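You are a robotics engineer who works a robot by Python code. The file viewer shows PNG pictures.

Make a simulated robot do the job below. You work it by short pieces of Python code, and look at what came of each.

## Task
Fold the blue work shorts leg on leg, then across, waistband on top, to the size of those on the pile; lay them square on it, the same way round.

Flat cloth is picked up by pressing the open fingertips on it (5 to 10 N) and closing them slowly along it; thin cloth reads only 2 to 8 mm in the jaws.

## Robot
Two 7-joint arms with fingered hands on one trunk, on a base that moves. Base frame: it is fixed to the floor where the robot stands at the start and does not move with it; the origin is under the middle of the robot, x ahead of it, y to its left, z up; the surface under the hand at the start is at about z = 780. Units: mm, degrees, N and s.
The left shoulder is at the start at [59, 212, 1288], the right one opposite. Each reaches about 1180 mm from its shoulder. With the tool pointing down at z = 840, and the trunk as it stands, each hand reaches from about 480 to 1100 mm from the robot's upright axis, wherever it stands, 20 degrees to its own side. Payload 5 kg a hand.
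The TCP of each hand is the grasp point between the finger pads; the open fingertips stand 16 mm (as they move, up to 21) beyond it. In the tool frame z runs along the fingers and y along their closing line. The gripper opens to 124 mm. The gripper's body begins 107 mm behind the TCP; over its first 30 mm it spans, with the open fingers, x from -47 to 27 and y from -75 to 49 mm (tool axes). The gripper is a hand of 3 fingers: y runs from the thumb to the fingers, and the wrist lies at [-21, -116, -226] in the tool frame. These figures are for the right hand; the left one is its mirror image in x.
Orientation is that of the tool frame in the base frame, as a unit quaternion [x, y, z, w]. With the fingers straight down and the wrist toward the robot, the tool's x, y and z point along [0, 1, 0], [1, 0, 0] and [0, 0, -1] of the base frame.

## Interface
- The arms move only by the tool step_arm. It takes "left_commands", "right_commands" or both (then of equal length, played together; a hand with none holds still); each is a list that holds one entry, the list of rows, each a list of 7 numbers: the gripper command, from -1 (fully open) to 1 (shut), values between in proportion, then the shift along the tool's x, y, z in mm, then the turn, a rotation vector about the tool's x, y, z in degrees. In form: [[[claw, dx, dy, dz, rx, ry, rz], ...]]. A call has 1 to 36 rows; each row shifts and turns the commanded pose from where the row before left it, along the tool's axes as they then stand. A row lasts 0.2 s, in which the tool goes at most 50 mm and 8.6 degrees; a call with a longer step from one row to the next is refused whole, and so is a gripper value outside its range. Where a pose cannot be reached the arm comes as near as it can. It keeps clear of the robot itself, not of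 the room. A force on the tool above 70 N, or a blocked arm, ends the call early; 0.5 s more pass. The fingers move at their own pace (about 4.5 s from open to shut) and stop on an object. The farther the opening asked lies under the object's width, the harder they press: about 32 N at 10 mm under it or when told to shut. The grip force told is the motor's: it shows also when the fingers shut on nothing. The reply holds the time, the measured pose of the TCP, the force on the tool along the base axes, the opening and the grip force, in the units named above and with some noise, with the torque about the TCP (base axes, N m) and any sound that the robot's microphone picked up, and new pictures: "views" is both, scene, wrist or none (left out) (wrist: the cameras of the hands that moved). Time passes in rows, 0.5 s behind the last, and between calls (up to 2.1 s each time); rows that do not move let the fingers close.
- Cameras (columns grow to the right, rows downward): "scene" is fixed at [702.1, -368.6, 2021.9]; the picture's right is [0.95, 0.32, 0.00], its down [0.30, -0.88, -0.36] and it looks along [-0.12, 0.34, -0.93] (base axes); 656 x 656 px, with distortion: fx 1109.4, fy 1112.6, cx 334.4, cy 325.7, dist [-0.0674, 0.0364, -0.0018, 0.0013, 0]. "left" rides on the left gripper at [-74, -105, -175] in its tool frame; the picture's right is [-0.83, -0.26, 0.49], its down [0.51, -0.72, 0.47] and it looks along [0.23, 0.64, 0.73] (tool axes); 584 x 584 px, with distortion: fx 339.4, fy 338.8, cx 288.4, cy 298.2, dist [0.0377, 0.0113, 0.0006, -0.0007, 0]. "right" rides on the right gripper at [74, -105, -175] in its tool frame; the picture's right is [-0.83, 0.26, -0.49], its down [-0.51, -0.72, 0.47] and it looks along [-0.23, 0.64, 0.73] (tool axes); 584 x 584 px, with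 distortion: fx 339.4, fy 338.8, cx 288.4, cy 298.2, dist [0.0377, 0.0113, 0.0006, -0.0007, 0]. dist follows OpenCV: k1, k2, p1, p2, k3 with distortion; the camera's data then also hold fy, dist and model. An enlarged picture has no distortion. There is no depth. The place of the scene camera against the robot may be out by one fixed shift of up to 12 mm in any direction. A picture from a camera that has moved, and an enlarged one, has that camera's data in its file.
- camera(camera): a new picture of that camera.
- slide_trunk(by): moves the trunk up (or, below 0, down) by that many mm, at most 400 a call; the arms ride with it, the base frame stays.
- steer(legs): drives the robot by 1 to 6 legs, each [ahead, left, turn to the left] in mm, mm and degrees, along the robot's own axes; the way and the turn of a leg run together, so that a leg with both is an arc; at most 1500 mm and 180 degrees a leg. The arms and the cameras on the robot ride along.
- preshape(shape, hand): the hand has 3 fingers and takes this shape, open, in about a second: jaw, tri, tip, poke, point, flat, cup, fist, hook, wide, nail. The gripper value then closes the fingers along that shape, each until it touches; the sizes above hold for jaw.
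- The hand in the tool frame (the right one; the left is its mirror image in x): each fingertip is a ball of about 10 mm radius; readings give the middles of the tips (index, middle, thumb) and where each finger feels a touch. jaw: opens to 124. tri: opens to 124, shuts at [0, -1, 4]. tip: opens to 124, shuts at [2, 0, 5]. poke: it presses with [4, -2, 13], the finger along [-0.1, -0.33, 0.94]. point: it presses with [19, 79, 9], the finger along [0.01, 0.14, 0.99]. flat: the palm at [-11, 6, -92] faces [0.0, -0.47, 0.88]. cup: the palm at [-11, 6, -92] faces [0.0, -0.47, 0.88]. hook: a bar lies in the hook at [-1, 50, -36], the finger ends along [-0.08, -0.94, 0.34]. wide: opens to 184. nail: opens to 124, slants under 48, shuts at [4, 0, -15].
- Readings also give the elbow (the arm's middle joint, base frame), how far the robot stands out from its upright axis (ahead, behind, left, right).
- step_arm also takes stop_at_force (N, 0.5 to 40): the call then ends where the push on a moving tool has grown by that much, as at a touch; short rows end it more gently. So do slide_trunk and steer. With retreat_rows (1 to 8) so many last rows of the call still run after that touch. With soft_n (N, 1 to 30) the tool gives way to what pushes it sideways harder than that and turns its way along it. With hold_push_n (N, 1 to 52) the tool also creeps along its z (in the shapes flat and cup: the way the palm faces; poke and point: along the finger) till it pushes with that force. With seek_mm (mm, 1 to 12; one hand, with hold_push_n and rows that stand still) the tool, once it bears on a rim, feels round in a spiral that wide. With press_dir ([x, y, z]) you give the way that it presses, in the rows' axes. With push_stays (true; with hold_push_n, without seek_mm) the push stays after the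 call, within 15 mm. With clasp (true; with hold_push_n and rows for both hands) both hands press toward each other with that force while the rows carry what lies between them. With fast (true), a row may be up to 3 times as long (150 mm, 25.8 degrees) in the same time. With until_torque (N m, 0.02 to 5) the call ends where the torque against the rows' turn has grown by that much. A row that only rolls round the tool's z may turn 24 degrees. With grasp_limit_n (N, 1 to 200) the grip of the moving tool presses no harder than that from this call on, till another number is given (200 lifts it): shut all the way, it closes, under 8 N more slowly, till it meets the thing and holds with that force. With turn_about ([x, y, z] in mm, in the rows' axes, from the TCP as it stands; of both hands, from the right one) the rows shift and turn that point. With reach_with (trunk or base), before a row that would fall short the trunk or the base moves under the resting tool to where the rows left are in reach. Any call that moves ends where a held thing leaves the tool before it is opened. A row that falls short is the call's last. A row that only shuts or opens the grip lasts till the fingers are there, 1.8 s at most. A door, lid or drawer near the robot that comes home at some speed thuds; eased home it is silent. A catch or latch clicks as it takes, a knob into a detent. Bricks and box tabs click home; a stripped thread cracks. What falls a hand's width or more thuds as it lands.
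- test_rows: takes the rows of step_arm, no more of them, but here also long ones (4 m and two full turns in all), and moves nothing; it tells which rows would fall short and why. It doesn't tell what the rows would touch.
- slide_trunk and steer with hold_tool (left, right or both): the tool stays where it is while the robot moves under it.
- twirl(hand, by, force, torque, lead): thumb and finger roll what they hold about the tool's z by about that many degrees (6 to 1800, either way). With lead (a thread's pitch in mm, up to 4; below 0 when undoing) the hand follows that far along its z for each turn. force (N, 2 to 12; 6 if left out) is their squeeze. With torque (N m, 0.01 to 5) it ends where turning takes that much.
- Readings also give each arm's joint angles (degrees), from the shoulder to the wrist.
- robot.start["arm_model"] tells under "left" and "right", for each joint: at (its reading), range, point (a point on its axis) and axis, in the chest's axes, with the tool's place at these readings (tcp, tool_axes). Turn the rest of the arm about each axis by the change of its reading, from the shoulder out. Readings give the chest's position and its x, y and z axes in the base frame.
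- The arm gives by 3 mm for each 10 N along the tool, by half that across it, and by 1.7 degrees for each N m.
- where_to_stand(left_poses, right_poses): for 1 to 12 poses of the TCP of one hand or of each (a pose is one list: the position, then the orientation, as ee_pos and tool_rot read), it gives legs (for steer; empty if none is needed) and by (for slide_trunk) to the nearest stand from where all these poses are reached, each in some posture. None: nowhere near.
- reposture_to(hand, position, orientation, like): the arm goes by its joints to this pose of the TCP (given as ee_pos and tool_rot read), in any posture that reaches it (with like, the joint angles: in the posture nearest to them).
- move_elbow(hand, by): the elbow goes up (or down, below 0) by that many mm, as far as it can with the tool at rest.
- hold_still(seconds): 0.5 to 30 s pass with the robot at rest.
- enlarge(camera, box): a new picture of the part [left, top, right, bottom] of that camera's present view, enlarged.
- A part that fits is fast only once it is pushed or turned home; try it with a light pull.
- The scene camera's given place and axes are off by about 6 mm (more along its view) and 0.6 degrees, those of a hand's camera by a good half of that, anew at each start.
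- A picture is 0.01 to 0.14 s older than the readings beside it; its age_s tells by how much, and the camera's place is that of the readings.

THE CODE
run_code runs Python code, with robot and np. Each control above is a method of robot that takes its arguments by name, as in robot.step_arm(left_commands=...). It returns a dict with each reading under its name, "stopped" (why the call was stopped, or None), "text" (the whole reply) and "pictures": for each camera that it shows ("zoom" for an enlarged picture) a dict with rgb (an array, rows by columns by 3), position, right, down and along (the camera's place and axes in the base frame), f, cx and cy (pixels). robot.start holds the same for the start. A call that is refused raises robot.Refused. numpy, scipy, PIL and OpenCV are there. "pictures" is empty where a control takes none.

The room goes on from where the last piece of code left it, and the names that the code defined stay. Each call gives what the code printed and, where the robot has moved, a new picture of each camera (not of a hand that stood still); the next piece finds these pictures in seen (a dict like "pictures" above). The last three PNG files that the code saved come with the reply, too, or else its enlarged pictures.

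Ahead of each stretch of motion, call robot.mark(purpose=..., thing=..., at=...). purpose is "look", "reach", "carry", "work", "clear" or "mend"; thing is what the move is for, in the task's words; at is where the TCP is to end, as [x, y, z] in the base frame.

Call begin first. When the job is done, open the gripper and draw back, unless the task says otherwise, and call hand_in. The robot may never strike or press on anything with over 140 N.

Request:
begin()

```text
The code runs in /workdir/runs/start0.
time_s: 0.0
left_ee_pos: [703.9, 180.2, 1062.6]
left_tool_rot: [0.709, 0.705, 0.002, 0.002]
left_force: [0.0, 0.0, 0.0]
left_moment: [0.0, 0.0, 0.0]
left_opening: 123.6
left_finger_force: 0.0
left_shape: jaw
left_fingertips: [[-8.9, 71.8, 4.5], [16.2, 70.3, 5.5], [0.4, -71.1, 2.5]]
left_joint angles: [57.5, 13.0, -10.2, 119.2, 13.8, -113.9, 16.5]
left_elbow: [356.0, 313.0, 925.9]
right_ee_pos: [616.3, -339.1, 1086.9]
right_tool_rot: [0.707, 0.707, 0.001, -0.004]
right_force: [0.0, 0.0, 0.0]
right_moment: [0.0, 0.0, 0.0]
right_opening: 123.6
right_finger_force: 0.1
right_shape: jaw
right_fingertips: [[8.9, 70.8, 4.2], [-15.8, 71.8, 5.2], [0.1, -72.4, 1.9]]
right_joint angles: [57.8, 65.4, -22.0, 128.0, -123.3, 88.0, -136.6]
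right_elbow: [207.8, -641.0, 1135.1]
trunk travel left (down, up): [-478.0, 85.0]
robot x, y, heading: [0.8, 1.4, -0.0]
stands out: [800.0, 260.0, 390.0, 740.0]
chest position: [40.1, 0.0, 1296.3]
chest axes: [[0.9238, 0.0, -0.383], [0.0, 1.0, 0.0], [0.383, 0.0, 0.9238]]
at 0 s; pictures: scene, right, left
```

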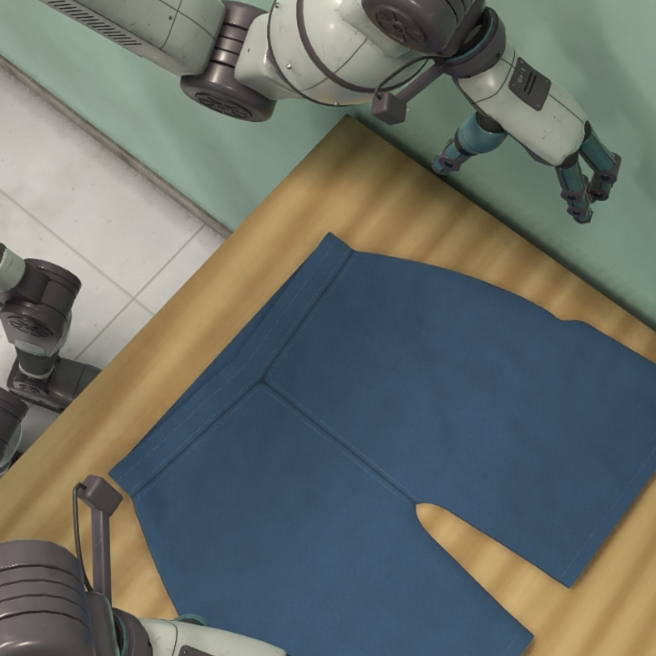

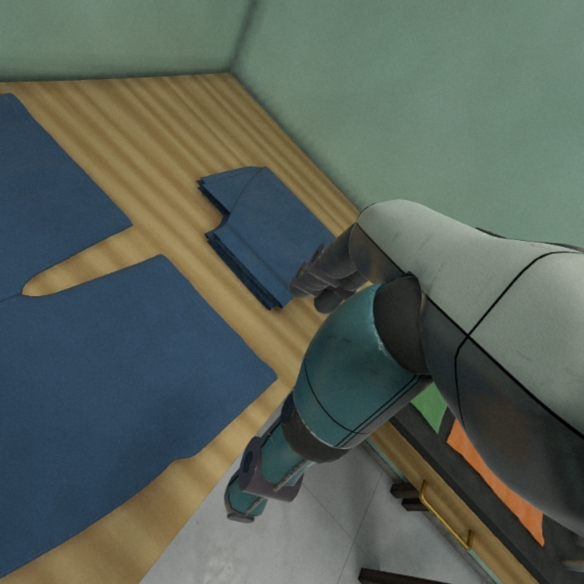

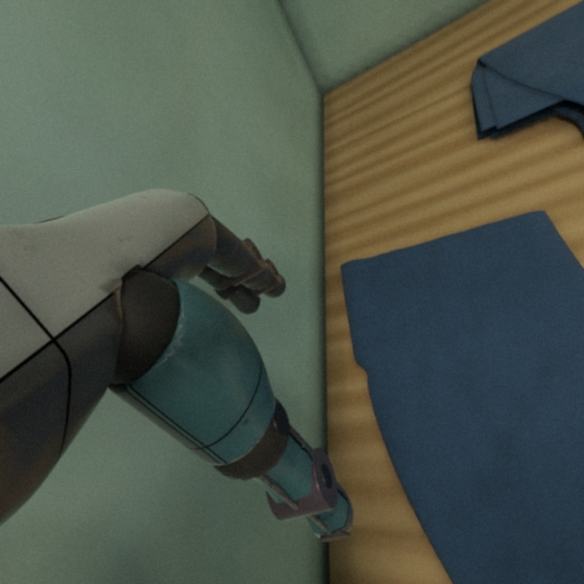

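```python
import numpy as np, cv2, json
from PIL import Image
s=robot.start
print(s.keys())
for k,p in s['pictures'].items():
    print(k,{kk:(vv if kk!='rgb' else vv.shape) for kk,vv in p.items()})
print(s['arm_model'])
def proj(p,P):
    P=np.asarray(P,float); d=P-np.array(p['position'])
    x=d@np.array(p['right']); y=d@np.array(p['down']); z=d@np.array(p['along'])
    a=x/z; b=y/z
    k1,k2,p1,p2,k3=p.get('dist',[0,0,0,0,0]) if p.get('dist') is not None else [0]*5
    r2=a*a+b*b; f=1+k1*r2+k2*r2**2+k3*r2**3
    a2=a*f+2*p1*a*b+p2*(r2+2*a*a); b2=b*f+p1*(r2+2*b*b)+2*p2*a*b
    fx=p.get('fx',p['f']); fy=p.get('fy',fx)
    return np.stack([fx*a2+p['cx'],fy*b2+p['cy']],-1),z
def ray(p,uv):
    fx=p.get('fx',p['f']); fy=p.get('fy',fx)
    K=np.array([[fx,0,p['cx']],[0,fy,p['cy']],[0,0,1.]])
    dist=np.array(p.get('dist') if p.get('dist') is not None else [0]*5,float)
    n=cv2.undistortPoints(np.array(uv,float).reshape(-1,1,2),K,dist).reshape(-1,2)
    d=n[:,:1]*np.array(p['right'])+n[:,1:]*np.array(p['down'])+np.array(p['along'])
    return d
def bp(p,uv,z=780):
    d=ray(p,uv); o=np.array(p['position']); t=(z-o[2])/d[:,2]
    return o+t[:,None]*d
def ortho(p,z=780,xr=(250,1550),yr=(-900,400),res=1.3,grid=100):
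    # image: up = +x, left = +y
    xs=np.arange(xr[1],xr[0],-res); ys=np.arange(yr[1],yr[0],-res)
    X,Y=np.meshgrid(xs,ys,indexing='ij')
    P=np.stack([X,Y,np.full_like(X,z)],-1)
    uv,zz=proj(p,P)
    d=P-np.array(p['position']); ang=zz/np.linalg.norm(d,axis=-1)
    uv[ang<0.5]=-10
    im=cv2.remap(np.ascontiguousarray(p['rgb']),uv[...,0].astype(np.float32),uv[...,1].astype(np.float32),cv2.INTER_CUBIC)
    if grid:
        ov=im.copy()
        for x in range(int(np.ceil(xr[0]/grid)*grid),int(xr[1]),grid):
            r=int(round((xr[1]-x)/res)); cv2.line(ov,(0,r),(im.shape[1],r),(255,255,255),1); cv2.putText(im,str(x),(2,r-2),0,0.4,(255,255,0),1);cv2.putText(ov,str(x),(2,r-2),0,0.4,(255,255,0),1)
        for y in range(int(np.ceil(yr[0]/grid)*grid),int(yr[1]),grid):
            c=int(round((yr[1]-y)/res)); cv2.line(ov,(c,0),(c,im.shape[0]),(255,255,255),1); cv2.putText(im,str(y),(c+2,12),0,0.4,(255,255,0),1);cv2.putText(ov,str(y),(c+2,12),0,0.4,(255,255,0),1)
        im=cv2.addWeighted(im,0.75,ov,0.25,0)
    return im
def save(im,n): Image.fromarray(im).save(n)
P0=s['pictures']
for k in P0: save(ortho(P0[k]),f'o_{k}.png')
```

```text
dict_keys(['stopped', 'text', 'time_s', 'left_ee_pos', 'left_tool_rot', 'left_force', 'left_moment', 'left_opening', 'left_finger_force', 'left_shape', 'left_fingertips', 'left_joint angles', 'left_elbow', 'right_ee_pos', 'right_tool_rot', 'right_force', 'right_moment', 'right_opening', 'right_finger_force', 'right_shape', 'right_fingertips', 'right_joint angles', 'right_elbow', 'trunk travel left (down, up)', 'robot x, y, heading', 'stands out', 'chest position', 'chest axes', 'pictures', 'arm_model'])
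scene {'position': array([ 702.1, -368.6, 2021.9]), 'right': array([0.9481, 0.318 , 0.    ]), 'down': array([ 0.2962, -0.8832, -0.3637]), 'along': array([-0.1156,  0.3448, -0.9315]), 'f': 1109.4, 'cx': 334.4, 'cy': 325.7, 'fy': 1112.6, 'dist': array([-0.0674,  0.0364, -0.0018,  0.0013,  0.    ]), 'model': 'radial', 'age_s': 0.125, 'rgb': (656, 656, 3)}
right {'position': array([ 512.9, -265.7, 1262. ]), 'right': array([ 0.2638, -0.8338,  0.4849]), 'down': array([-0.7246, -0.5031, -0.4709]), 'along': array([ 0.6367, -0.2272, -0.7369]), 'f': 339.4, 'cx': 288.4, 'cy': 298.2, 'fy': 338.8, 'dist': array([ 0.0377,  0.0113,  0.0006, -0.0007,  0.    ]), 'model': 'radial', 'age_s': 0.109, 'rgb': (584, 584, 3)}
left {'position': array([ 597.8,  107.1, 1235.6]), 'right': array([-0.2627, -0.8292, -0.4935]), 'down': array([-0.7164,  0.5101, -0.4758]), 'along': array([ 0.6463,  0.2285, -0.7281]), 'f': 339.4, 'cx': 288.4, 'cy': 298.2, 'fy': 338.8, 'dist': array([ 0.0377,  0.0113,  0.0006, -0.0007,  0.    ]), 'model': 'radial', 'age_s': 0.117, 'rgb': (584, 584, 3)}
{'left': {'at': [57.55, 13.04, -10.23, 119.2, 13.77, -113.9, 16.46], 'range': [[-66.0, 170.0], [-23.0, 147.0], [-147.0, 147.0], [2.0, 144.0], [-164.0, 164.0], [-115.0, 115.0], [-172.0, 172.0]], 'point': [[20.0, 127.9, 0.0], [20.0, 211.7, 0.0], [138.0, 244.1, -75.0], [433.5, 313.4, -221.0], [481.7, 280.6, -87.4], [508.6, 202.2, 201.2], [556.1, 202.0, 173.6]], 'axis': [[0.0, -1.0, 0.0], [0.5366, 0.0, 0.8439], [-0.8221, -0.2256, 0.5227], [0.0921, -0.9587, -0.269], [-0.0894, 0.2611, -0.9612], [-0.1466, -0.958, -0.2466], [-0.8645, 0.0029, 0.5027]], 'slides': [False, False, False, False, False, False, False], 'tcp': [702.7, 180.3, 38.2], 'tool_axes': [[0.0043, 1.0, 0.0018], [0.9217, -0.0047, 0.3879], [0.3879, 0.0, -0.9217]]}, 'right':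 {'at': [57.76, 65.45, -22.03, 128.03, -123.26, 88.02, -136.6], 'range': [[-66.0, 170.0], [-23.0, 147.0], [-147.0, 147.0], [2.0, 144.0], [-164.0, 164.0], [-115.0, 115.0], [-172.0, 172.0]], 'point': [[20.0, -128.0, 0.0], [20.0, -211.7, 0.0], [70.4, -342.3, -31.8], [216.2, -641.3, -84.4], [300.1, -567.0, 8.9], [420.3, -361.9, 192.3], [467.5, -361.6, 164.2]], 'axis': [[0.0, -1.0, 0.0], [-0.5335, 0.0, -0.8458], [0.3514, -0.9096, -0.2217], [-0.5131, -0.3852, 0.7671], [0.4004, 0.6831, 0.6108], [-0.3535, 0.7301, -0.5848], [0.8587, 0.0054, -0.5124]], 'slides': [False, False, False, False, False, False, False], 'tcp': [612.6, -339.0, 27.4], 'tool_axes': [[-0.002, 1.0, 0.0071], [0.926, -0.0008, 0.3774], [0.3774, 0.0073, -0.926]]}}
at 0 s; pictures: o_scene.png, o_right.png, o_left.png
```

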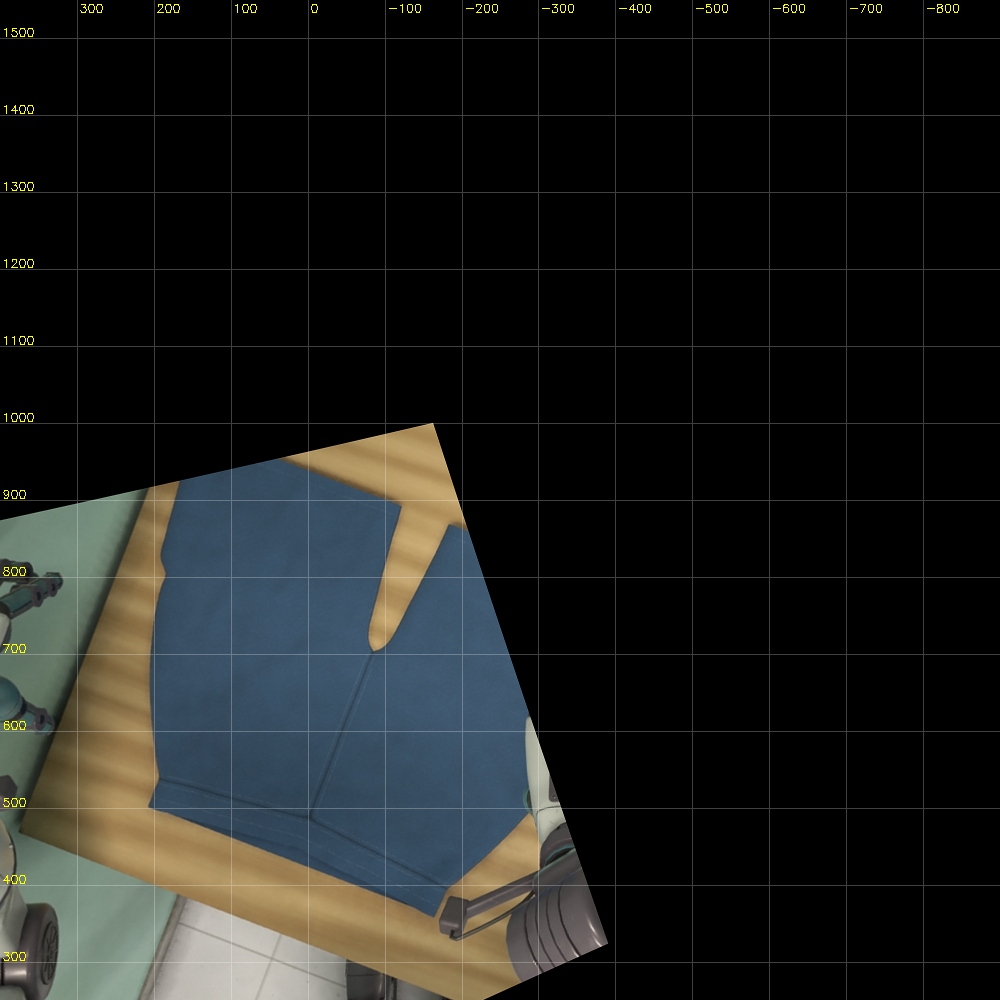

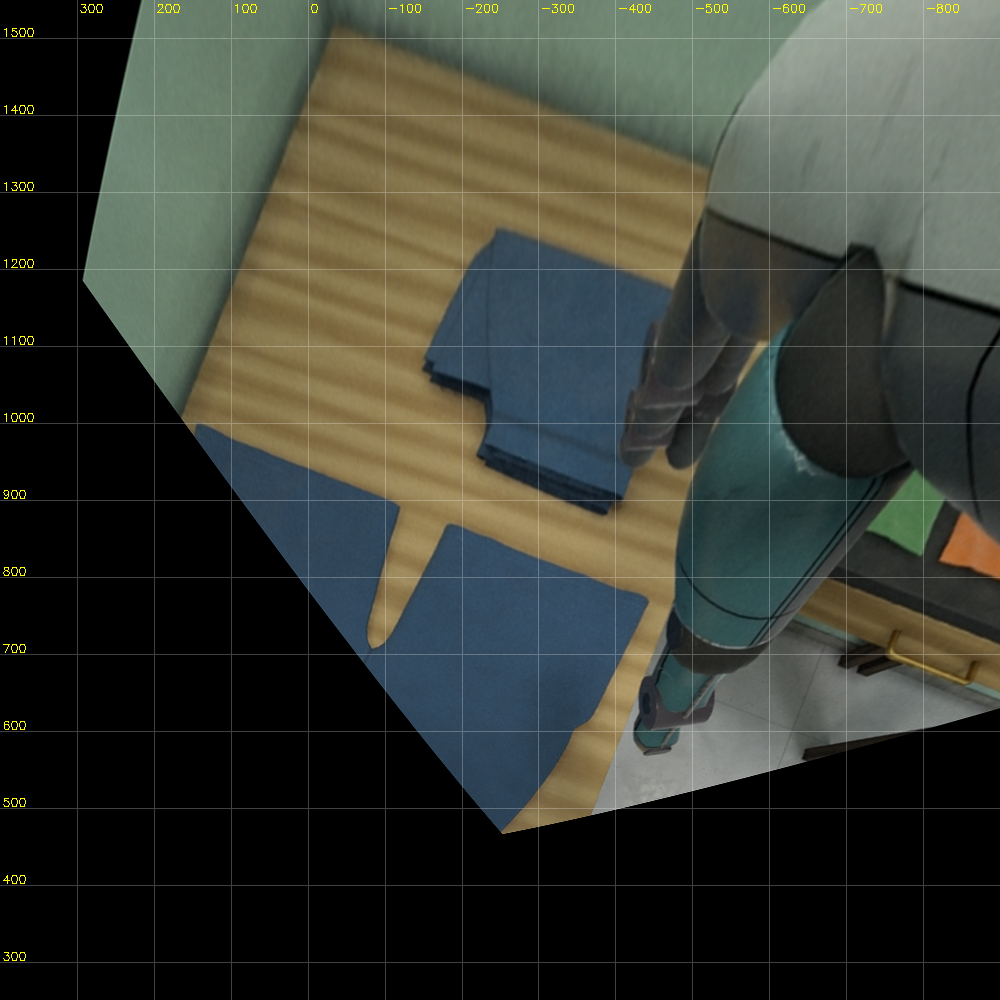

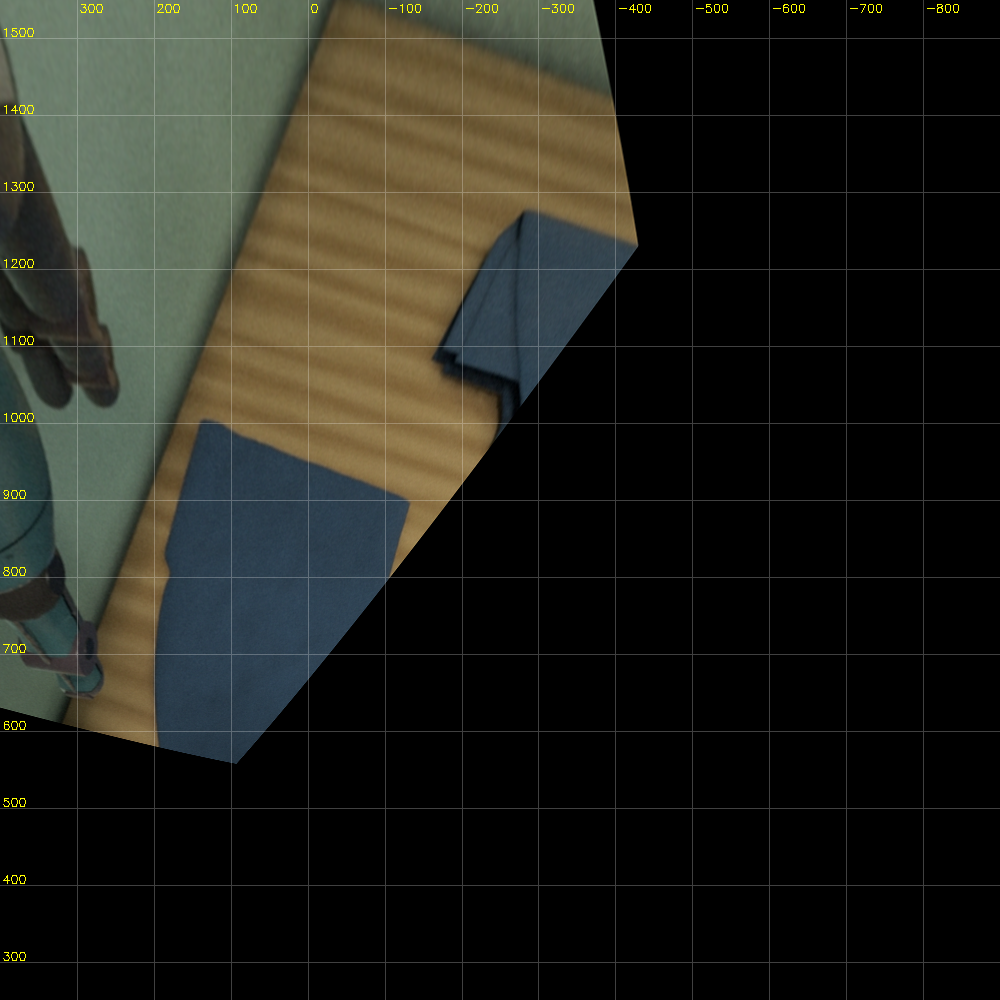

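```python
r=robot.enlarge(camera='right',box=[180,150,350,320]); ZR=r['pictures']['zoom']
print({k:v for k,v in ZR.items() if k!='rgb'}, ZR['rgb'].shape)
r=robot.enlarge(camera='left',box=[440,0,584,150]); ZL=r['pictures']['zoom']
def bright(im,g=0.6): return (255*(im/255.)**g).astype(np.uint8)
save(bright(ZR['rgb']),'zr.png'); save(bright(ZL['rgb']),'zl.png')
r=robot.enlarge(camera='scene',box=[90,210,420,540]); ZS=r['pictures']['zoom']
save(bright(ZS['rgb']),'zs.png')
```

```text
{'position': array([ 512.9, -265.7, 1262. ]), 'right': array([ 0.2638, -0.8338,  0.4849]), 'down': array([-0.7246, -0.5031, -0.4709]), 'along': array([ 0.6367, -0.2272, -0.7369]), 'f': 1170.2, 'cx': 371.9, 'cy': 508.5, 'age_s': 0.109} (584, 584, 3)
at 0 s; pictures: zr.png, zl.png, zs.png
```

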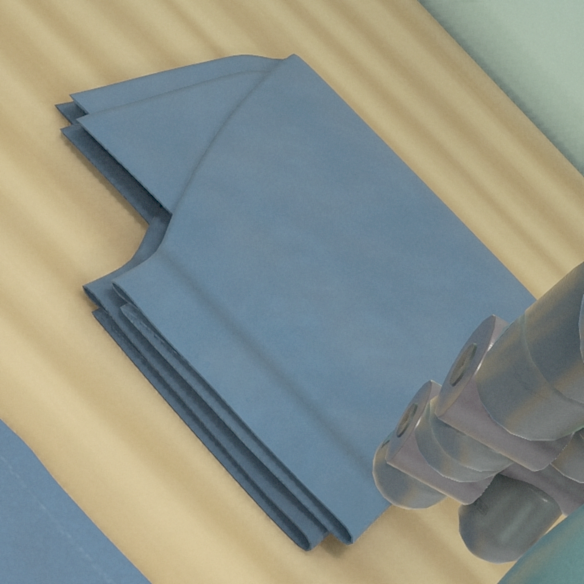

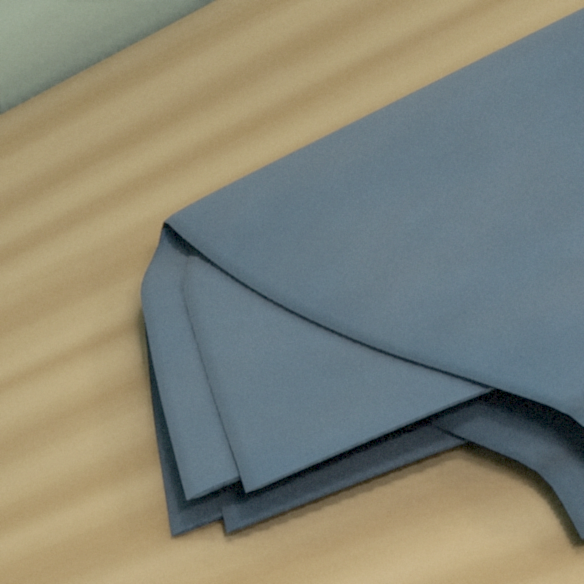

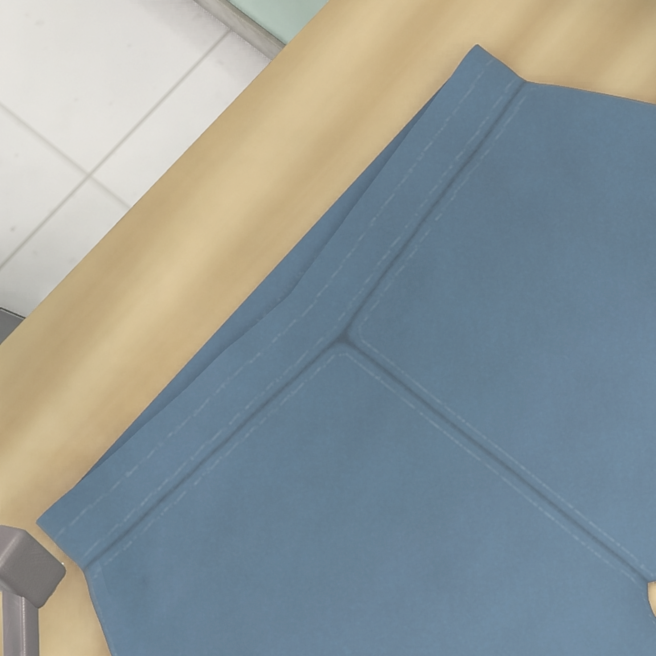

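```python
def tri(obs):
    A=np.zeros((3,3)); b=np.zeros(3); L=[]
    for p,uv in obs:
        d=ray(p,[uv])[0]; d/=np.linalg.norm(d); o=np.array(p['position'])
        M=np.eye(3)-np.outer(d,d); A+=M; b+=M@o; L.append((M,o))
    X=np.linalg.solve(A,b)
    return X,[round(float(np.linalg.norm(M@(X-o))),1) for M,o in L]
np.set_printoptions(precision=1,suppress=True,linewidth=160)
S=P0['scene']
e=bp(S,[[348,115],[655,329]]); print('table left edge',e, np.degrees(np.arctan2(*(e[1]-e[0])[[1,0]])))
e2=bp(S,[[348,115],[0,480]]); print('table near edge',e2, np.degrees(np.arctan2(*(e2[1]-e2[0])[[1,0]])))
w=bp(S,[[0,68],[222,238]],0); print('baseboard floor line',w)
TH=np.radians(-21.0)
U=np.array([np.cos(TH),np.sin(TH),0]); V=np.array([-np.sin(TH),np.cos(TH),0]); Z=np.array([0,0,1.])
def T(P): P=np.asarray(P,float); return np.stack([P@U,P@V,P[...,2]],-1)
def B(u,v,z): return u*U+v*V+z*Z
print(T(e),T(e2),T(w))
for n,a,b in [('fold corner',(295,55),(165,223)),('top low leg',(70,95),(187,499)),('top up leg',(77,120),(245,492)),('bot low',(55,105),(172,535)),('bot up',(61,129),(226,532)),('cross',(172,213),(497,389))]:
    X,er=tri([(ZR,a),(ZL,b)]); print(n,X,T(X),er)
R0=P0['right'];L0=P0['left']
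for n,obs in [('Lhem in',[(S,(570,588)),(R0,(132,225)),(L0,(545,211))]),('Lhem out',[(R0,(11,93)),(L0,(341,264))]),('Rhem in',[(S,(534,634)),(R0,(162,254))]),('crotch',[(S,(416,503)),(R0,(21,293))]),('notch',[(S,(560,320)),(L0,(367,374))])]:
    X,er=tri(obs); print(n,X,T(X),er,[T(bp(p,[uv],783))[0] for p,uv in obs])
print('waistL',T(bp(S,[[330,232]],783)),'waistR',T(bp(S,[[109,473]],783)),'Rhem out',T(bp(R0,[[277,377]],783)))
print('seam top',T(bp(S,[[263,381]],783)))
def orthoT(p,z=782,ur=(280,1450),vr=(-300,560),res=1.2,grid=100,g=0.7):
    us=np.arange(ur[1],ur[0],-res); vs=np.arange(vr[1],vr[0],-res)
    UU,VV=np.meshgrid(us,vs,indexing='ij')
    P=UU[...,None]*U+VV[...,None]*V+z*Z
    uv,zz=proj(p,P)
    d=P-np.array(p['position']); ang=zz/np.linalg.norm(d,axis=-1)
    uv[ang<0.5]=-10
    im=cv2.remap(np.ascontiguousarray(p['rgb']),uv[...,0].astype(np.float32),uv[...,1].astype(np.float32),cv2.INTER_CUBIC)
    im=bright(im,g)
    if grid:
        ov=im.copy()
        for x in range(int(np.ceil(ur[0]/grid)*grid),int(ur[1]),grid):
            r=int(round((ur[1]-x)/res)); cv2.line(ov,(0,r),(im.shape[1],r),(255,255,255),1)
            for q in (im,ov): cv2.putText(q,str(x),(2,r-2),0,0.4,(255,0,0),1)
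        for y in range(int(np.ceil(vr[0]/grid)*grid),int(vr[1]),grid):
            c=int(round((vr[1]-y)/res)); cv2.line(ov,(c,0),(c,im.shape[0]),(255,255,255),1)
            for q in (im,ov): cv2.putText(q,str(y),(c+2,12),0,0.4,(255,0,0),1)
        im=cv2.addWeighted(im,0.75,ov,0.25,0)
    return im
save(np.hstack([orthoT(S),orthoT(R0)]),'a.png')
save(np.hstack([orthoT(ZR,z=805,ur=(900,1300),vr=(-130,300),res=0.6,grid=50),orthoT(ZL,z=805,ur=(900,1300),vr=(-130,300),res=0.6,grid=50)]),'b.png')
```

```text
table left edge [[471.5 374.6 780. ]
 [915.8 209.7 780. ]] -20.354673022628706
table near edge [[ 471.5  374.6  780. ]
 [ 243.9 -211.4  780. ]] -111.22362679093997
baseboard floor line [[-428.4  716.2   -0. ]
 [ 175.5  487.4    0. ]]
[[305.9 518.7 780. ]
 [779.8 524.  780. ]] [[ 305.9  518.7  780. ]
 [ 303.5 -109.9  780. ]] [[-656.6  515.1   -0. ]
 [ -10.8  517.9    0. ]]
fold corner [1215.6 -248.4  811.7] [1223.8  203.7  811.7] [6.1, 6.1]
top low leg [1060.2 -156.7  806.5] [1045.9  233.7  806.5] [4.7, 4.7]
top up leg [1042.1 -168.7  809.5] [1033.3  215.9  809.5] [4.7, 4.7]
bot low [1062.8 -150.6  791.9] [1046.2  240.3  791.9] [4.6, 4.6]
bot up [1045.3 -162.   794.2] [1033.9  223.4  794.2] [4.3, 4.3]
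cross [1008.5 -239.1  818.5] [1027.2  138.2  818.5] [3.6, 3.6]
Lhem in [ 888.3 -123.8  789.1] [873.7 202.8 789.1] [4.4, 4.6, 3.5] [array([877.8, 206.7, 783. ]), array([872.2, 206.1, 783. ]), array([879.8, 197.6, 783. ])]
Lhem out [993.  135.9 790.4] [878.3 482.7 790.4] [2.8, 2.8] [array([879.8, 488.7, 783. ]), array([887.9, 486.7, 783. ])]
Rhem in [ 868.9 -182.5  781.2] [876.6 141.  781.2] [0.8, 0.8] [array([876.2, 141.4, 783. ]), array([875.7, 139.4, 783. ])]
crotch [704.1 -85.7 789.4] [688.  172.3 789.4] [0.1, 0.1] [array([687.5, 173.6, 783. ]), array([689.5, 175.6, 783. ])]
notch [802.1 180.5 784.7] [684.1 456.  784.7] [2.1, 2.1] [array([684.5, 459. , 783. ]), array([683.8, 454.3, 783. ])]
waistL [[396.3 372.9 783. ]] waistR [[395.6 -23.2 783. ]] Rhem out [[ 875.4 -136.6  783. ]]
seam top [[459.2 173.3 783. ]]
at 0 s; pictures: a.png, b.png
```

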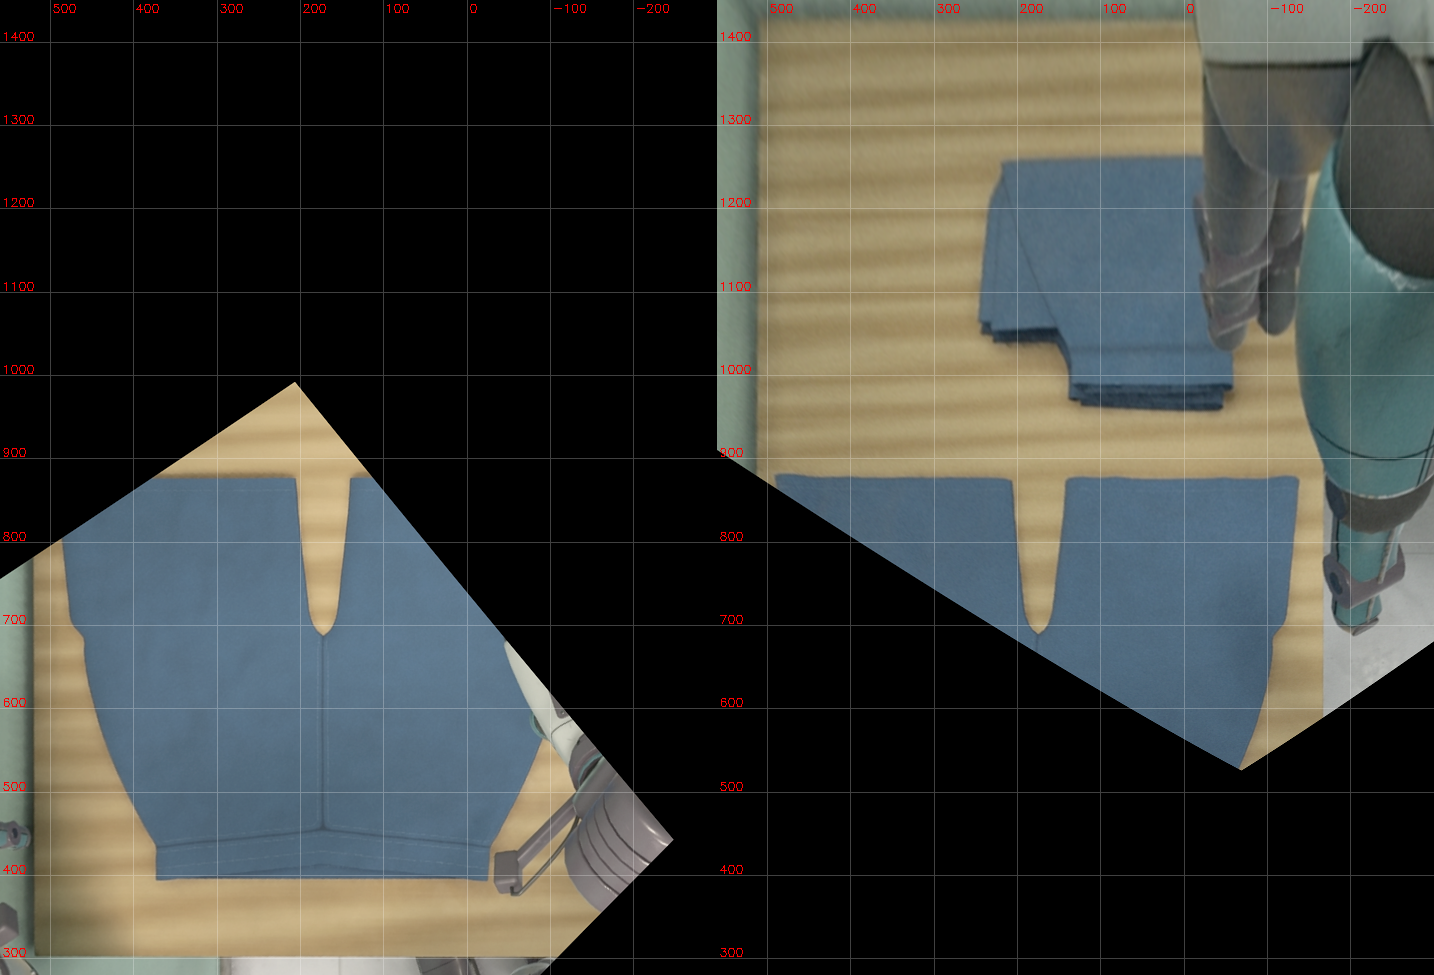

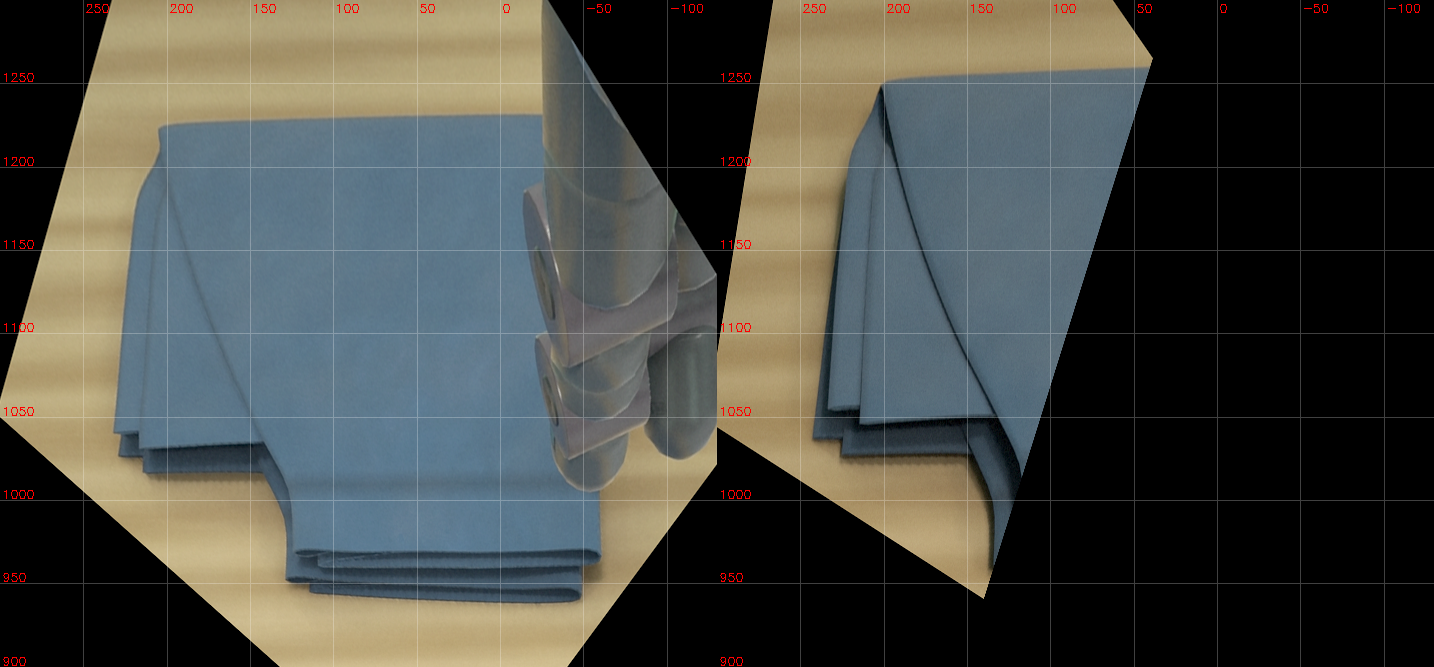

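```python
from scipy.spatial.transform import Rotation as Rot, Slerp
def ori(yaw=0,pitch=0,roll=0):
    # yaw: CCW from U of the closing line; pitch>0: fingers point forward (along closing line); roll>0: fingers point to +V (left)
    M=np.stack([V,U,-Z],1)
    R=Rot.from_rotvec(np.radians(yaw)*Z)*Rot.from_matrix(M)*Rot.from_rotvec([-np.radians(pitch),0,0])*Rot.from_rotvec([0,np.radians(roll),0])
    return R
print(ori(0,20,0).apply([0,0,1])@U, ori(0,0,20).apply([0,0,1])@V)
def pose(u,v,z,*a): return [float(x) for x in list(B(u,v,z))+list(ori(*a).as_quat())]
def wts(l,r):
    kw={}
    if l: kw['left_poses']=l
    if r: kw['right_poses']=r
    x=robot.where_to_stand(**kw); return x['text']
print('fold1',wts([pose(440,-12,797),pose(440,174,980),pose(440,355,805)],[pose(835,-120,797,25),pose(835,174,1080,25),pose(835,460,805,25)]))
print('pick2',wts([pose(668,425,800),pose(668,425,1120)],[pose(668,200,800),pose(668,200,1120)]))
for pit in (-15,0,15,30):
    print('place',pit,wts([pose(1225,190,835,0,pit)],[pose(1225,-35,835,0,pit)]))
```

```text
0.34202014332566877 0.34202014332566877
fold1 legs: [[0.0, 0.0, 15.0]]
by: -200.0
pick2 legs: []
by: 0.0
place -15 legs: [[450.0, -525.0, 0.0]]
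by: 0.0
place 0 legs: [[375.0, -525.0, 0.0]]
by: 0.0
place 15 legs: [[300.0, 75.0, 0.0], [0.0, 0.0, -15.0]]
by: -300.0
place 30 legs: [[300.0, 75.0, 0.0], [0.0, 0.0, -15.0]]
by: -200.0
at 0 s; pictures: scene
```

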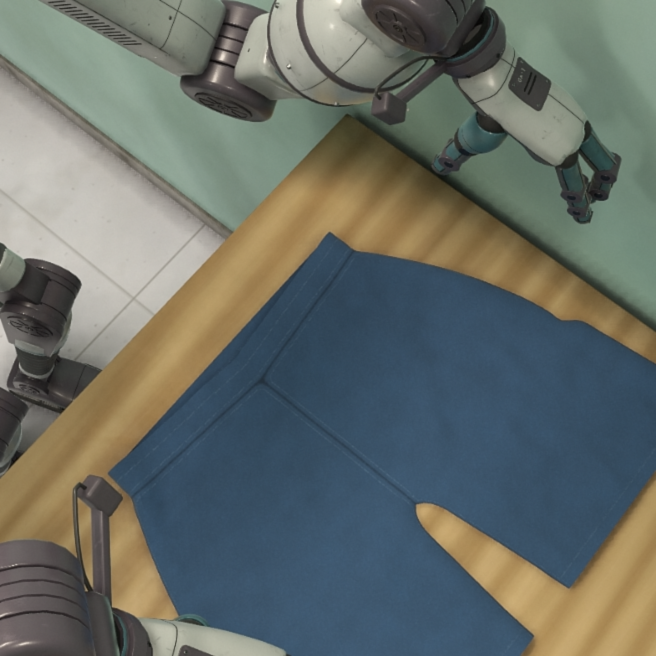

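```python
r=robot.enlarge(camera='scene',box=[0,200,280,480]); save(bright(r['pictures']['zoom']['rgb']),'z1.png')
r=robot.enlarge(camera='right',box=[130,330,584,584]); ZF=r['pictures']['zoom']; save(bright(ZF['rgb']),'z2.png')
print(T(bp(R0,[[395,490],[410,510],[361,578],[490,580]],0)))
print(T(bp(R0,[[140,583],[290,410],[395,412],[545,550],[445,400],[437,433]],780)))
print(T(bp(S,[[10,390],[60,412],[98,372],[15,440]],100)))
AM=robot.start['arm_model']
def fk(h,q,chest_p,chest_ax):
    m=AM[h]; C=np.array(chest_ax).T; cp=np.array(chest_p)
    Rm=np.eye(3); t=np.zeros(3); pts=[]; axs=[]
    for i in range(7):
        p=np.array(m['point'][i]); a=np.array(m['axis'][i]); a=a/np.linalg.norm(a)
        pts.append(cp+C@(Rm@p+t)); axs.append(C@Rm@a)
        Ri=Rot.from_rotvec(a*np.radians(q[i]-m['at'][i])).as_matrix()
        t=t+Rm@(p-Ri@p); Rm=Rm@Ri
    tcp=cp+C@(Rm@np.array(m['tcp'])+t); Rt=C@Rm@np.array(m['tool_axes']).T
    return tcp,Rt,np.array(pts),np.array(axs)
for h in ('left','right'):
    tcp,Rt,pts,axs=fk(h,s[h+'_joint angles'],s['chest position'],s['chest axes'])
    print(h,tcp,T(pts),np.linalg.norm(pts[3]-pts[1]),np.linalg.norm(pts[5]-pts[3]))
def rows_to(p0,R0_,targets):
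    rows=[]; p=np.array(p0,float); R=R0_
    for g,p1,R1 in targets:
        d=R.inv().apply(np.array(p1)-p); rv=np.degrees((R.inv()*R1).as_rotvec())
        rows.append([float(g)]+[float(x) for x in d]+[float(x) for x in rv]); p=np.array(p1,float); R=R1
    return rows
def cur(st,h): return np.array(st[h+'_ee_pos']),Rot.from_quat(st[h+'_tool_rot'])
pr,Rr=cur(s,'right'); pl,Rl=cur(s,'left')
print(robot.test_rows(right_commands=[rows_to(pr,Rr,[(-1,B(u,-35,835),ori()) for u in range(900,1251,50)])])['text'])
print(robot.test_rows(left_commands=[rows_to(pl,Rl,[(-1,B(u,190,835),ori()) for u in range(900,1251,50)])])['text'])
```

```text
[[ 1418.8  -957.5     0. ]
 [ 1406.4 -1053.5     0. ]
 [ 1062.6  -948.3     0. ]
 [ 1467.6 -1502.3     0. ]]
[[ 591.  -168.6  780. ]
 [ 853.5 -187.1  780. ]
 [1015.7 -349.8  780. ]
 [1054.2 -728.3  780. ]
 [1145.6 -441.   780. ]
 [1059.2 -447.   780. ]]
[[-67.8  10.5 100. ]
 [ 32.7  39.6 100. ]
 [ 33.1 139.3 100. ]
 [  6.8 -50.2 100. ]]
left [ 703.7  180.  1062. ] [[   8.9  140.4 1288.6]
 [ -21.2  218.6 1288.6]
 [  42.1  277.5 1174.1]
 [ 219.8  419.7  925.8]
 [ 321.   423.5 1030.7]
 [ 475.6  399.1 1287. ]
 [ 506.7  410.8 1243.3]] 479.7782058797686 443.030300386242
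right [ 617.1 -338.9 1087.6] [[ 100.6  -98.5 1288.6]
 [ 130.6 -176.6 1288.6]
 [ 209.5 -286.2 1239.9]
 [ 423.8 -524.1 1135.3]
 [ 502.9 -414.2 1189.6]
 [ 598.6 -157.9 1313.3]
 [ 629.2 -145.8 1269.4]] 479.7690384211613 443.05231433199714
right hand would fall short: row 6, 7, 8 (row 6: the arm is stretched; short by 18.0 mm and 0.0 degrees; no clear posture reaches the last pose from here; it does with the base 100.0 mm ahead and 0.0 to the left and the trunk moved by -300.0; with reach_with the robot looks for a place from which the rows are in reach)
right fingertips at the last pose, as now bent (base frame): [[1223.0, -498.0, 830.0], [1215.0, -522.0, 829.0], [1087.0, -455.0, 832.0]]
left hand would fall short: row 3, 4, 5, 6, 7, 8 (row 3: the arm is stretched; short by 12.0 mm and 0.0 degrees; no clear posture reaches the last pose from here; it does with the base 300.0 mm ahead and 0.0 to the left and the trunk moved by -300.0; with reach_with the robot looks for a place from which the rows are in reach)
left fingertips at the last pose, as now bent (base frame): [[1298.0, -304.0, 831.0], [1307.0, -280.0, 830.0], [1168.0, -244.0, 833.0]]
at 0 s; pictures: scene, z1.png, z2.png
```

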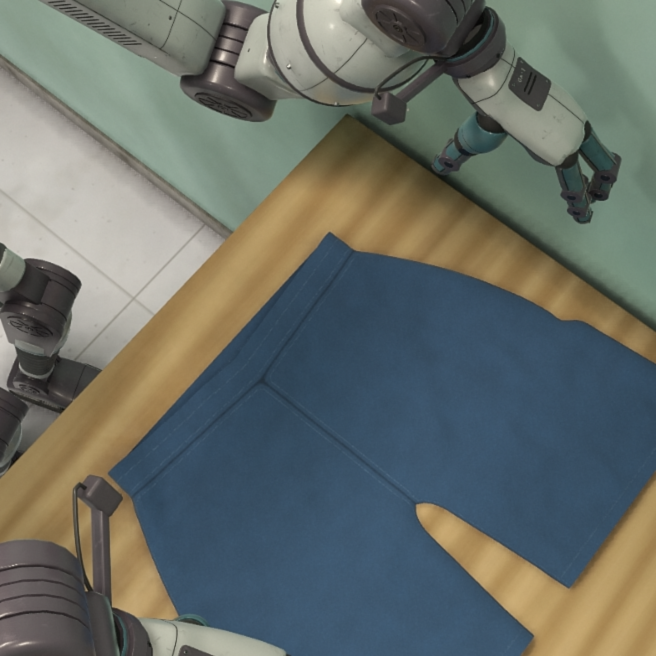

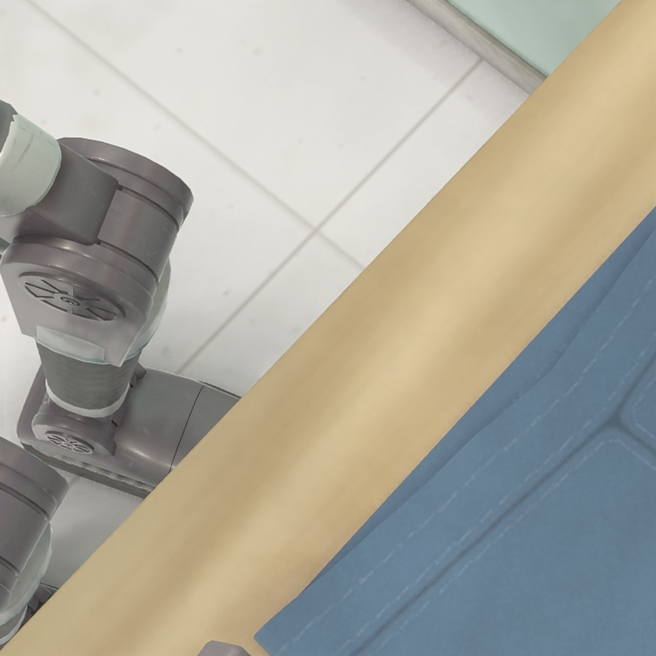

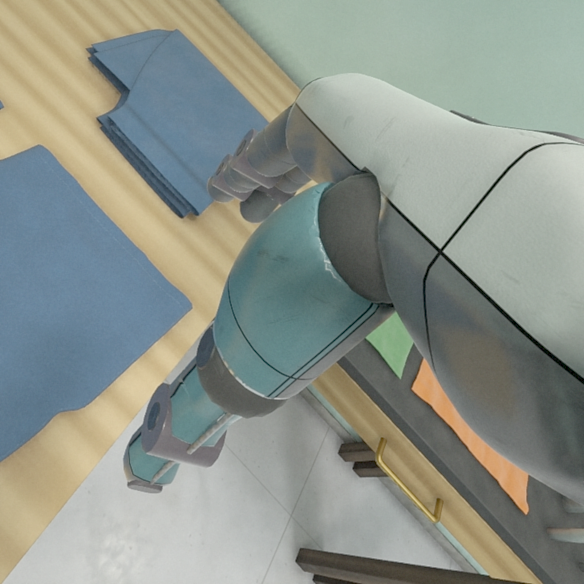

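```python
from scipy.optimize import least_squares
def ik(h,p,R,q0,cp,ca,wq=0.05,elb=None):
    lo=np.array([r[0] for r in AM[h]['range']]); hi=np.array([r[1] for r in AM[h]['range']])
    q0=np.clip(np.array(q0,float),lo+1e-3,hi-1e-3)
    def f(q):
        t,Rt,pts,_=fk(h,q,cp,ca)
        e=[t-p,200*(Rot.from_matrix(Rt)*R.inv()).as_rotvec(),wq*(q-q0)]
        if elb is not None: e.append([0.05*(pts[3]@elb[0]-elb[1])])
        return np.concatenate(e)
    r=least_squares(f,q0,bounds=(lo,hi))
    t,Rt,pts,_=fk(h,r.x,cp,ca)
    return r.x,np.linalg.norm(t-p),np.degrees(np.linalg.norm((Rot.from_matrix(Rt)*R.inv()).as_rotvec())),pts
def simpath(h,st,targets,cp=None,ca=None,q=None,n=4,elb=None):
    cp=st['chest position'] if cp is None else cp; ca=st['chest axes'] if ca is None else ca
    q=np.array(st[h+'_joint angles']) if q is None else q
    p0,Rt,_,_=fk(h,q,cp,ca); R0_=Rot.from_matrix(Rt)
    for p1,R1 in targets:
        sl=Slerp([0,1],Rot.concatenate([R0_,R1]))
        for k in range(1,n+1):
            q,ep,er,pts=ik(h,p0+(p1-p0)*k/n,sl(k/n),q,cp,ca,elb=elb)
        print(T(p1),'err',round(ep,1),round(er,1),'q',q,'elbow',T(pts[3]),'wrist',T(pts[5]))
        p0,R0_=p1,R1
    return q
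tl=[(B(450,-10,860),ori(0,0,0)),(B(450,-10,797),ori(0,0,0)),(B(450,80,900),ori(0,0,0)),(B(450,174,970),ori(0,0,0)),(B(450,270,900),ori(0,0,-10)),(B(450,350,810),ori(0,0,-15))]
tr=[(B(825,-113,860),ori(0,0,0)),(B(825,-113,797),ori(0,0,0)),(B(825,30,960),ori(0,0,0)),(B(825,174,1070),ori(0,0,0)),(B(825,320,960),ori(6,0,3)),(B(825,451,810),ori(12,0,6))]
simpath('left',s,tl); print(); simpath('right',s,tr)
x=robot.test_rows(left_commands=[rows_to(pl,Rl,[(0,)+t for t in tl])],right_commands=[rows_to(pr,Rr,[(0,)+t for t in tr])])
print(x.keys()); print(x['text'])
```

```text
[450. -10. 860.] err 0.0 0.0 q [  31.2    2.5  -55.9  129.5  -12.9 -101.5   30.8] elbow [ 68.1 243.3 817.9] wrist [ 334.2   11.4 1085.6]
[450. -10. 797.] err 0.0 0.0 q [ 28.2   6.  -56.7 124.9 -13.6 -92.7  33.3] elbow [ 33.9 261.5 814. ] wrist [ 334.2   11.4 1022.5]
[450.  80. 900.] err 0.0 0.0 q [  33.9    8.   -46.5  136.6   -3.1 -105.5   26.8] elbow [ 75.1 299.3 825.6] wrist [ 334.2  101.4 1125.5]
[450. 174. 970.] err 0.0 0.0 q [  39.4   10.8  -32.6  142.1   10.1 -113.7   21.7] elbow [109.  344.2 844.3] wrist [ 334.2  195.3 1195.5]
[450. 270. 900.] err 0.0 0.0 q [ 27.3  18.1 -13.3 136.4  28.  -95.7  14.5] elbow [ -3.9 376.4 835.9] wrist [ 334.2  330.2 1118.4]
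[450. 350. 810.] err 0.0 0.0 q [ 20.   21.7  -3.8 124.7  38.9 -81.3   3.9] elbow [-68.4 387.6 842.1] wrist [ 334.2  429.  1022.3]

[ 825. -113.  860.] err 0.0 0.0 q [  49.7   53.1  -31.5  105.5 -150.6   76.4 -126.3] elbow [ 417.8 -464.1 1033.6] wrist [ 709.2 -134.4 1085.5]
[ 825. -113.  797.] err 0.0 0.0 q [  46.6   51.1  -33.2  101.5 -154.4   70.9 -125.4] elbow [ 405.5 -456.8 1012.8] wrist [ 709.2 -134.4 1022.5]
[825.  30. 960.] err 0.0 0.0 q [  65.    39.5  -36.8  105.2 -154.2   94.  -125.1] elbow [ 494.9 -344.7 1025.6] wrist [ 709.2    8.6 1185.5]
[ 825.  174. 1070.] err 0.0 0.0 q [  80.3   24.4  -41.8   96.7 -156.7  105.6 -123.8] elbow [ 558.8 -200.2 1073.7] wrist [ 709.2  152.6 1295.5]
[825. 320. 960.] err 0.0 0.0 q [  78.3   12.8  -48.4   81.4 -162.1   90.3 -122.4] elbow [ 536.4 -105.9 1042.8] wrist [ 713.3  274.9 1184. ]
[825. 451. 810.] err 0.0 0.0 q [  78.4   -0.3  -55.7   53.8 -164.    66.1 -121.7] elbow [ 499.2   -0.4 1037.2] wrist [ 721.   383.1 1032. ]
dict_keys(['stopped', 'text', 'every row is in reach', 'left fingertips at the last pose, as now bent (base frame)', 'right fingertips at the last pose, as now bent (base frame)', 'pictures'])
every row is in reach
left fingertips at the last pose, as now bent (base frame): [[608.0, 131.0, 808.0], [617.0, 153.0, 801.0], [478.0, 191.0, 808.0]]
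right fingertips at the last pose, as now bent (base frame): [[1004.0, 123.0, 806.0], [1001.0, 99.0, 803.0], [861.0, 137.0, 808.0]]
at 0 s; pictures: scene
```

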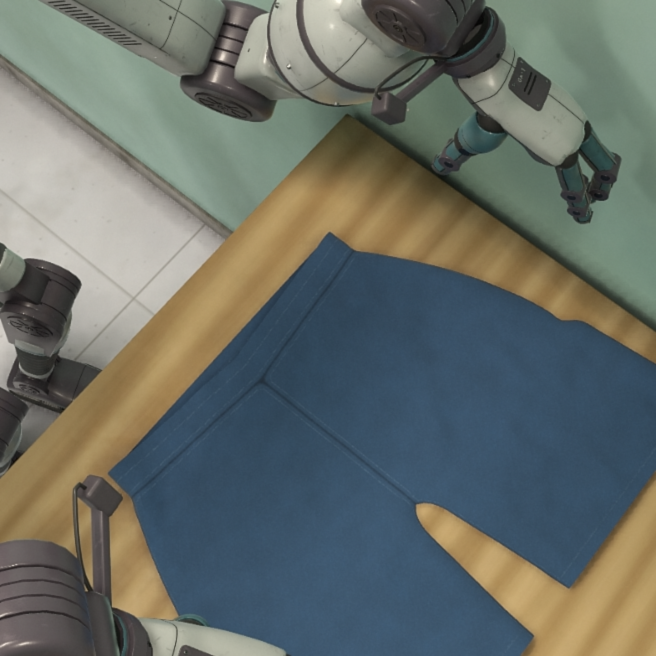

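```python
ST=dict(s)
def G(w): return float(np.clip(1-2*w/124.,-1,1))
def ease(n,a=0.25):
    t=(np.arange(1,n+1)-0.5)/n
    v=np.minimum(1,np.minimum(t,1-t)/a+0.15); c=np.cumsum(v); return c/c[-1]
def bez(ps,t):
    ps=[np.array(p,float) for p in ps]
    while len(ps)>1: ps=[a*(1-t)+b*t for a,b in zip(ps[:-1],ps[1:])]
    return ps[0]
def seg(h,ctrl,R1,g0,g1,n,ts=None):
    p0,R0_=cur(ST,h); sl=Slerp([0,1],Rot.concatenate([R0_,R1]))
    ts=ease(n) if ts is None else ts
    return [(g0+(g1-g0)*min(1,(k+1)/n),bez([p0]+list(ctrl),t),sl(min(t,1))) for k,t in enumerate(ts)]
def mk(h,tg): return [rows_to(*cur(ST,h),tg)]
def show(r):
    print('t',r.get('time_s'),'stopped',r.get('stopped'))
    for h in ('left','right'):
        if h+'_ee_pos' in r:
            R=Rot.from_quat(r[h+'_tool_rot'])
            print(h,'uvz',T(r[h+'_ee_pos']),'F',T(r[h+'_force']),'open',r[h+'_opening'],'grip',r[h+'_finger_force'],'elbow',T(r[h+'_elbow']),'q',np.array(r[h+'_joint angles']))
            print('   tips',[T(np.array(r[h+'_ee_pos'])+R.apply(t)).round(0).tolist() for t in r[h+'_fingertips']])
    print('chest',r.get('chest position'),r.get('robot x, y, heading'))
    ex=[l for l in r['text'].split('\n') if not l.split(':')[0] in ('time_s','left_ee_pos','left_tool_rot','left_force','left_moment','left_opening','left_finger_force','left_shape','left_fingertips','left_joint angles','left_elbow','right_ee_pos','right_tool_rot','right_force','right_moment','right_opening','right_finger_force','right_shape','right_fingertips','right_joint angles','right_elbow','chest position','chest axes','robot x, y, heading','stands out','trunk travel left (down, up)')]
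    print('\n'.join(ex))
def step(l=None,r=None,**kw):
    if l is not None: kw['left_commands']=mk('left',l)
    if r is not None: kw['right_commands']=mk('right',r)
    x=robot.step_arm(**kw); ST.update(x); show(x); return x
def test(l=None,r=None):
    kw={}
    if l is not None: kw['left_commands']=mk('left',l)
    if r is not None: kw['right_commands']=mk('right',r)
    for k,v in kw.items():
        a=np.array(v[0]); print(k,len(a),'max step',np.linalg.norm(a[:,1:4],axis=1).max().round(1),np.linalg.norm(a[:,4:],axis=1).max().round(1))
    x=robot.test_rows(**kw); print(x['text'].split('\n')[0]); return x
W0=43
l=seg('left',[B(500,150,1000),B(446,-16,930),B(446,-16,828)],ori(-15),-1,G(W0),22)
r=seg('right',[B(780,-110,1020),B(831,-116,930),B(831,-116,828)],ori(-5),-1,G(W0),22)
x=test(l,r)
if x.get('every row is in reach',False) or 'every row is in reach' in x['text']:
    robot.mark(purpose='reach',thing='blue work shorts (right side edge, at waistband and hem)',at=B(831,-116,828).tolist())
    x=step(l,r)
```

```text
left_commands 22 max step 42.1 2.0
right_commands 22 max step 17.2 1.4
every row is in reach
t 4.9 stopped None
left uvz [446.2 -16.1 828. ] F [-0.1 -0.1 -0.1] open 42.2 grip 0.1 elbow [135.4 378.6 864. ] q [ 46.5  15.1 -68.  128.1   6.  -92.   39.9]
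   tips [[472.0, -31.0, 823.0], [482.0, -10.0, 822.0], [416.0, -8.0, 824.0]]
right uvz [ 830.6 -115.7  827.4] F [-0.  -0.2 -0.1] open 41.6 grip 0.1 elbow [ 416.1 -453.1 1020.2] q [  49.    51.1  -32.8  102.8 -154.5   76.6 -121.7]
   tips [[861.0, -109.0, 823.0], [859.0, -134.0, 822.0], [799.0, -114.0, 824.0]]
chest [40.0, 0.0, 1296.2] [0.8, 1.4, -0.0]
left joints allow a turn about the tool's z of: [250.0, -90.0]
right joints allow a turn about the tool's z of: [300.0, -40.0]
at 5 s; pictures: scene, right, left
```

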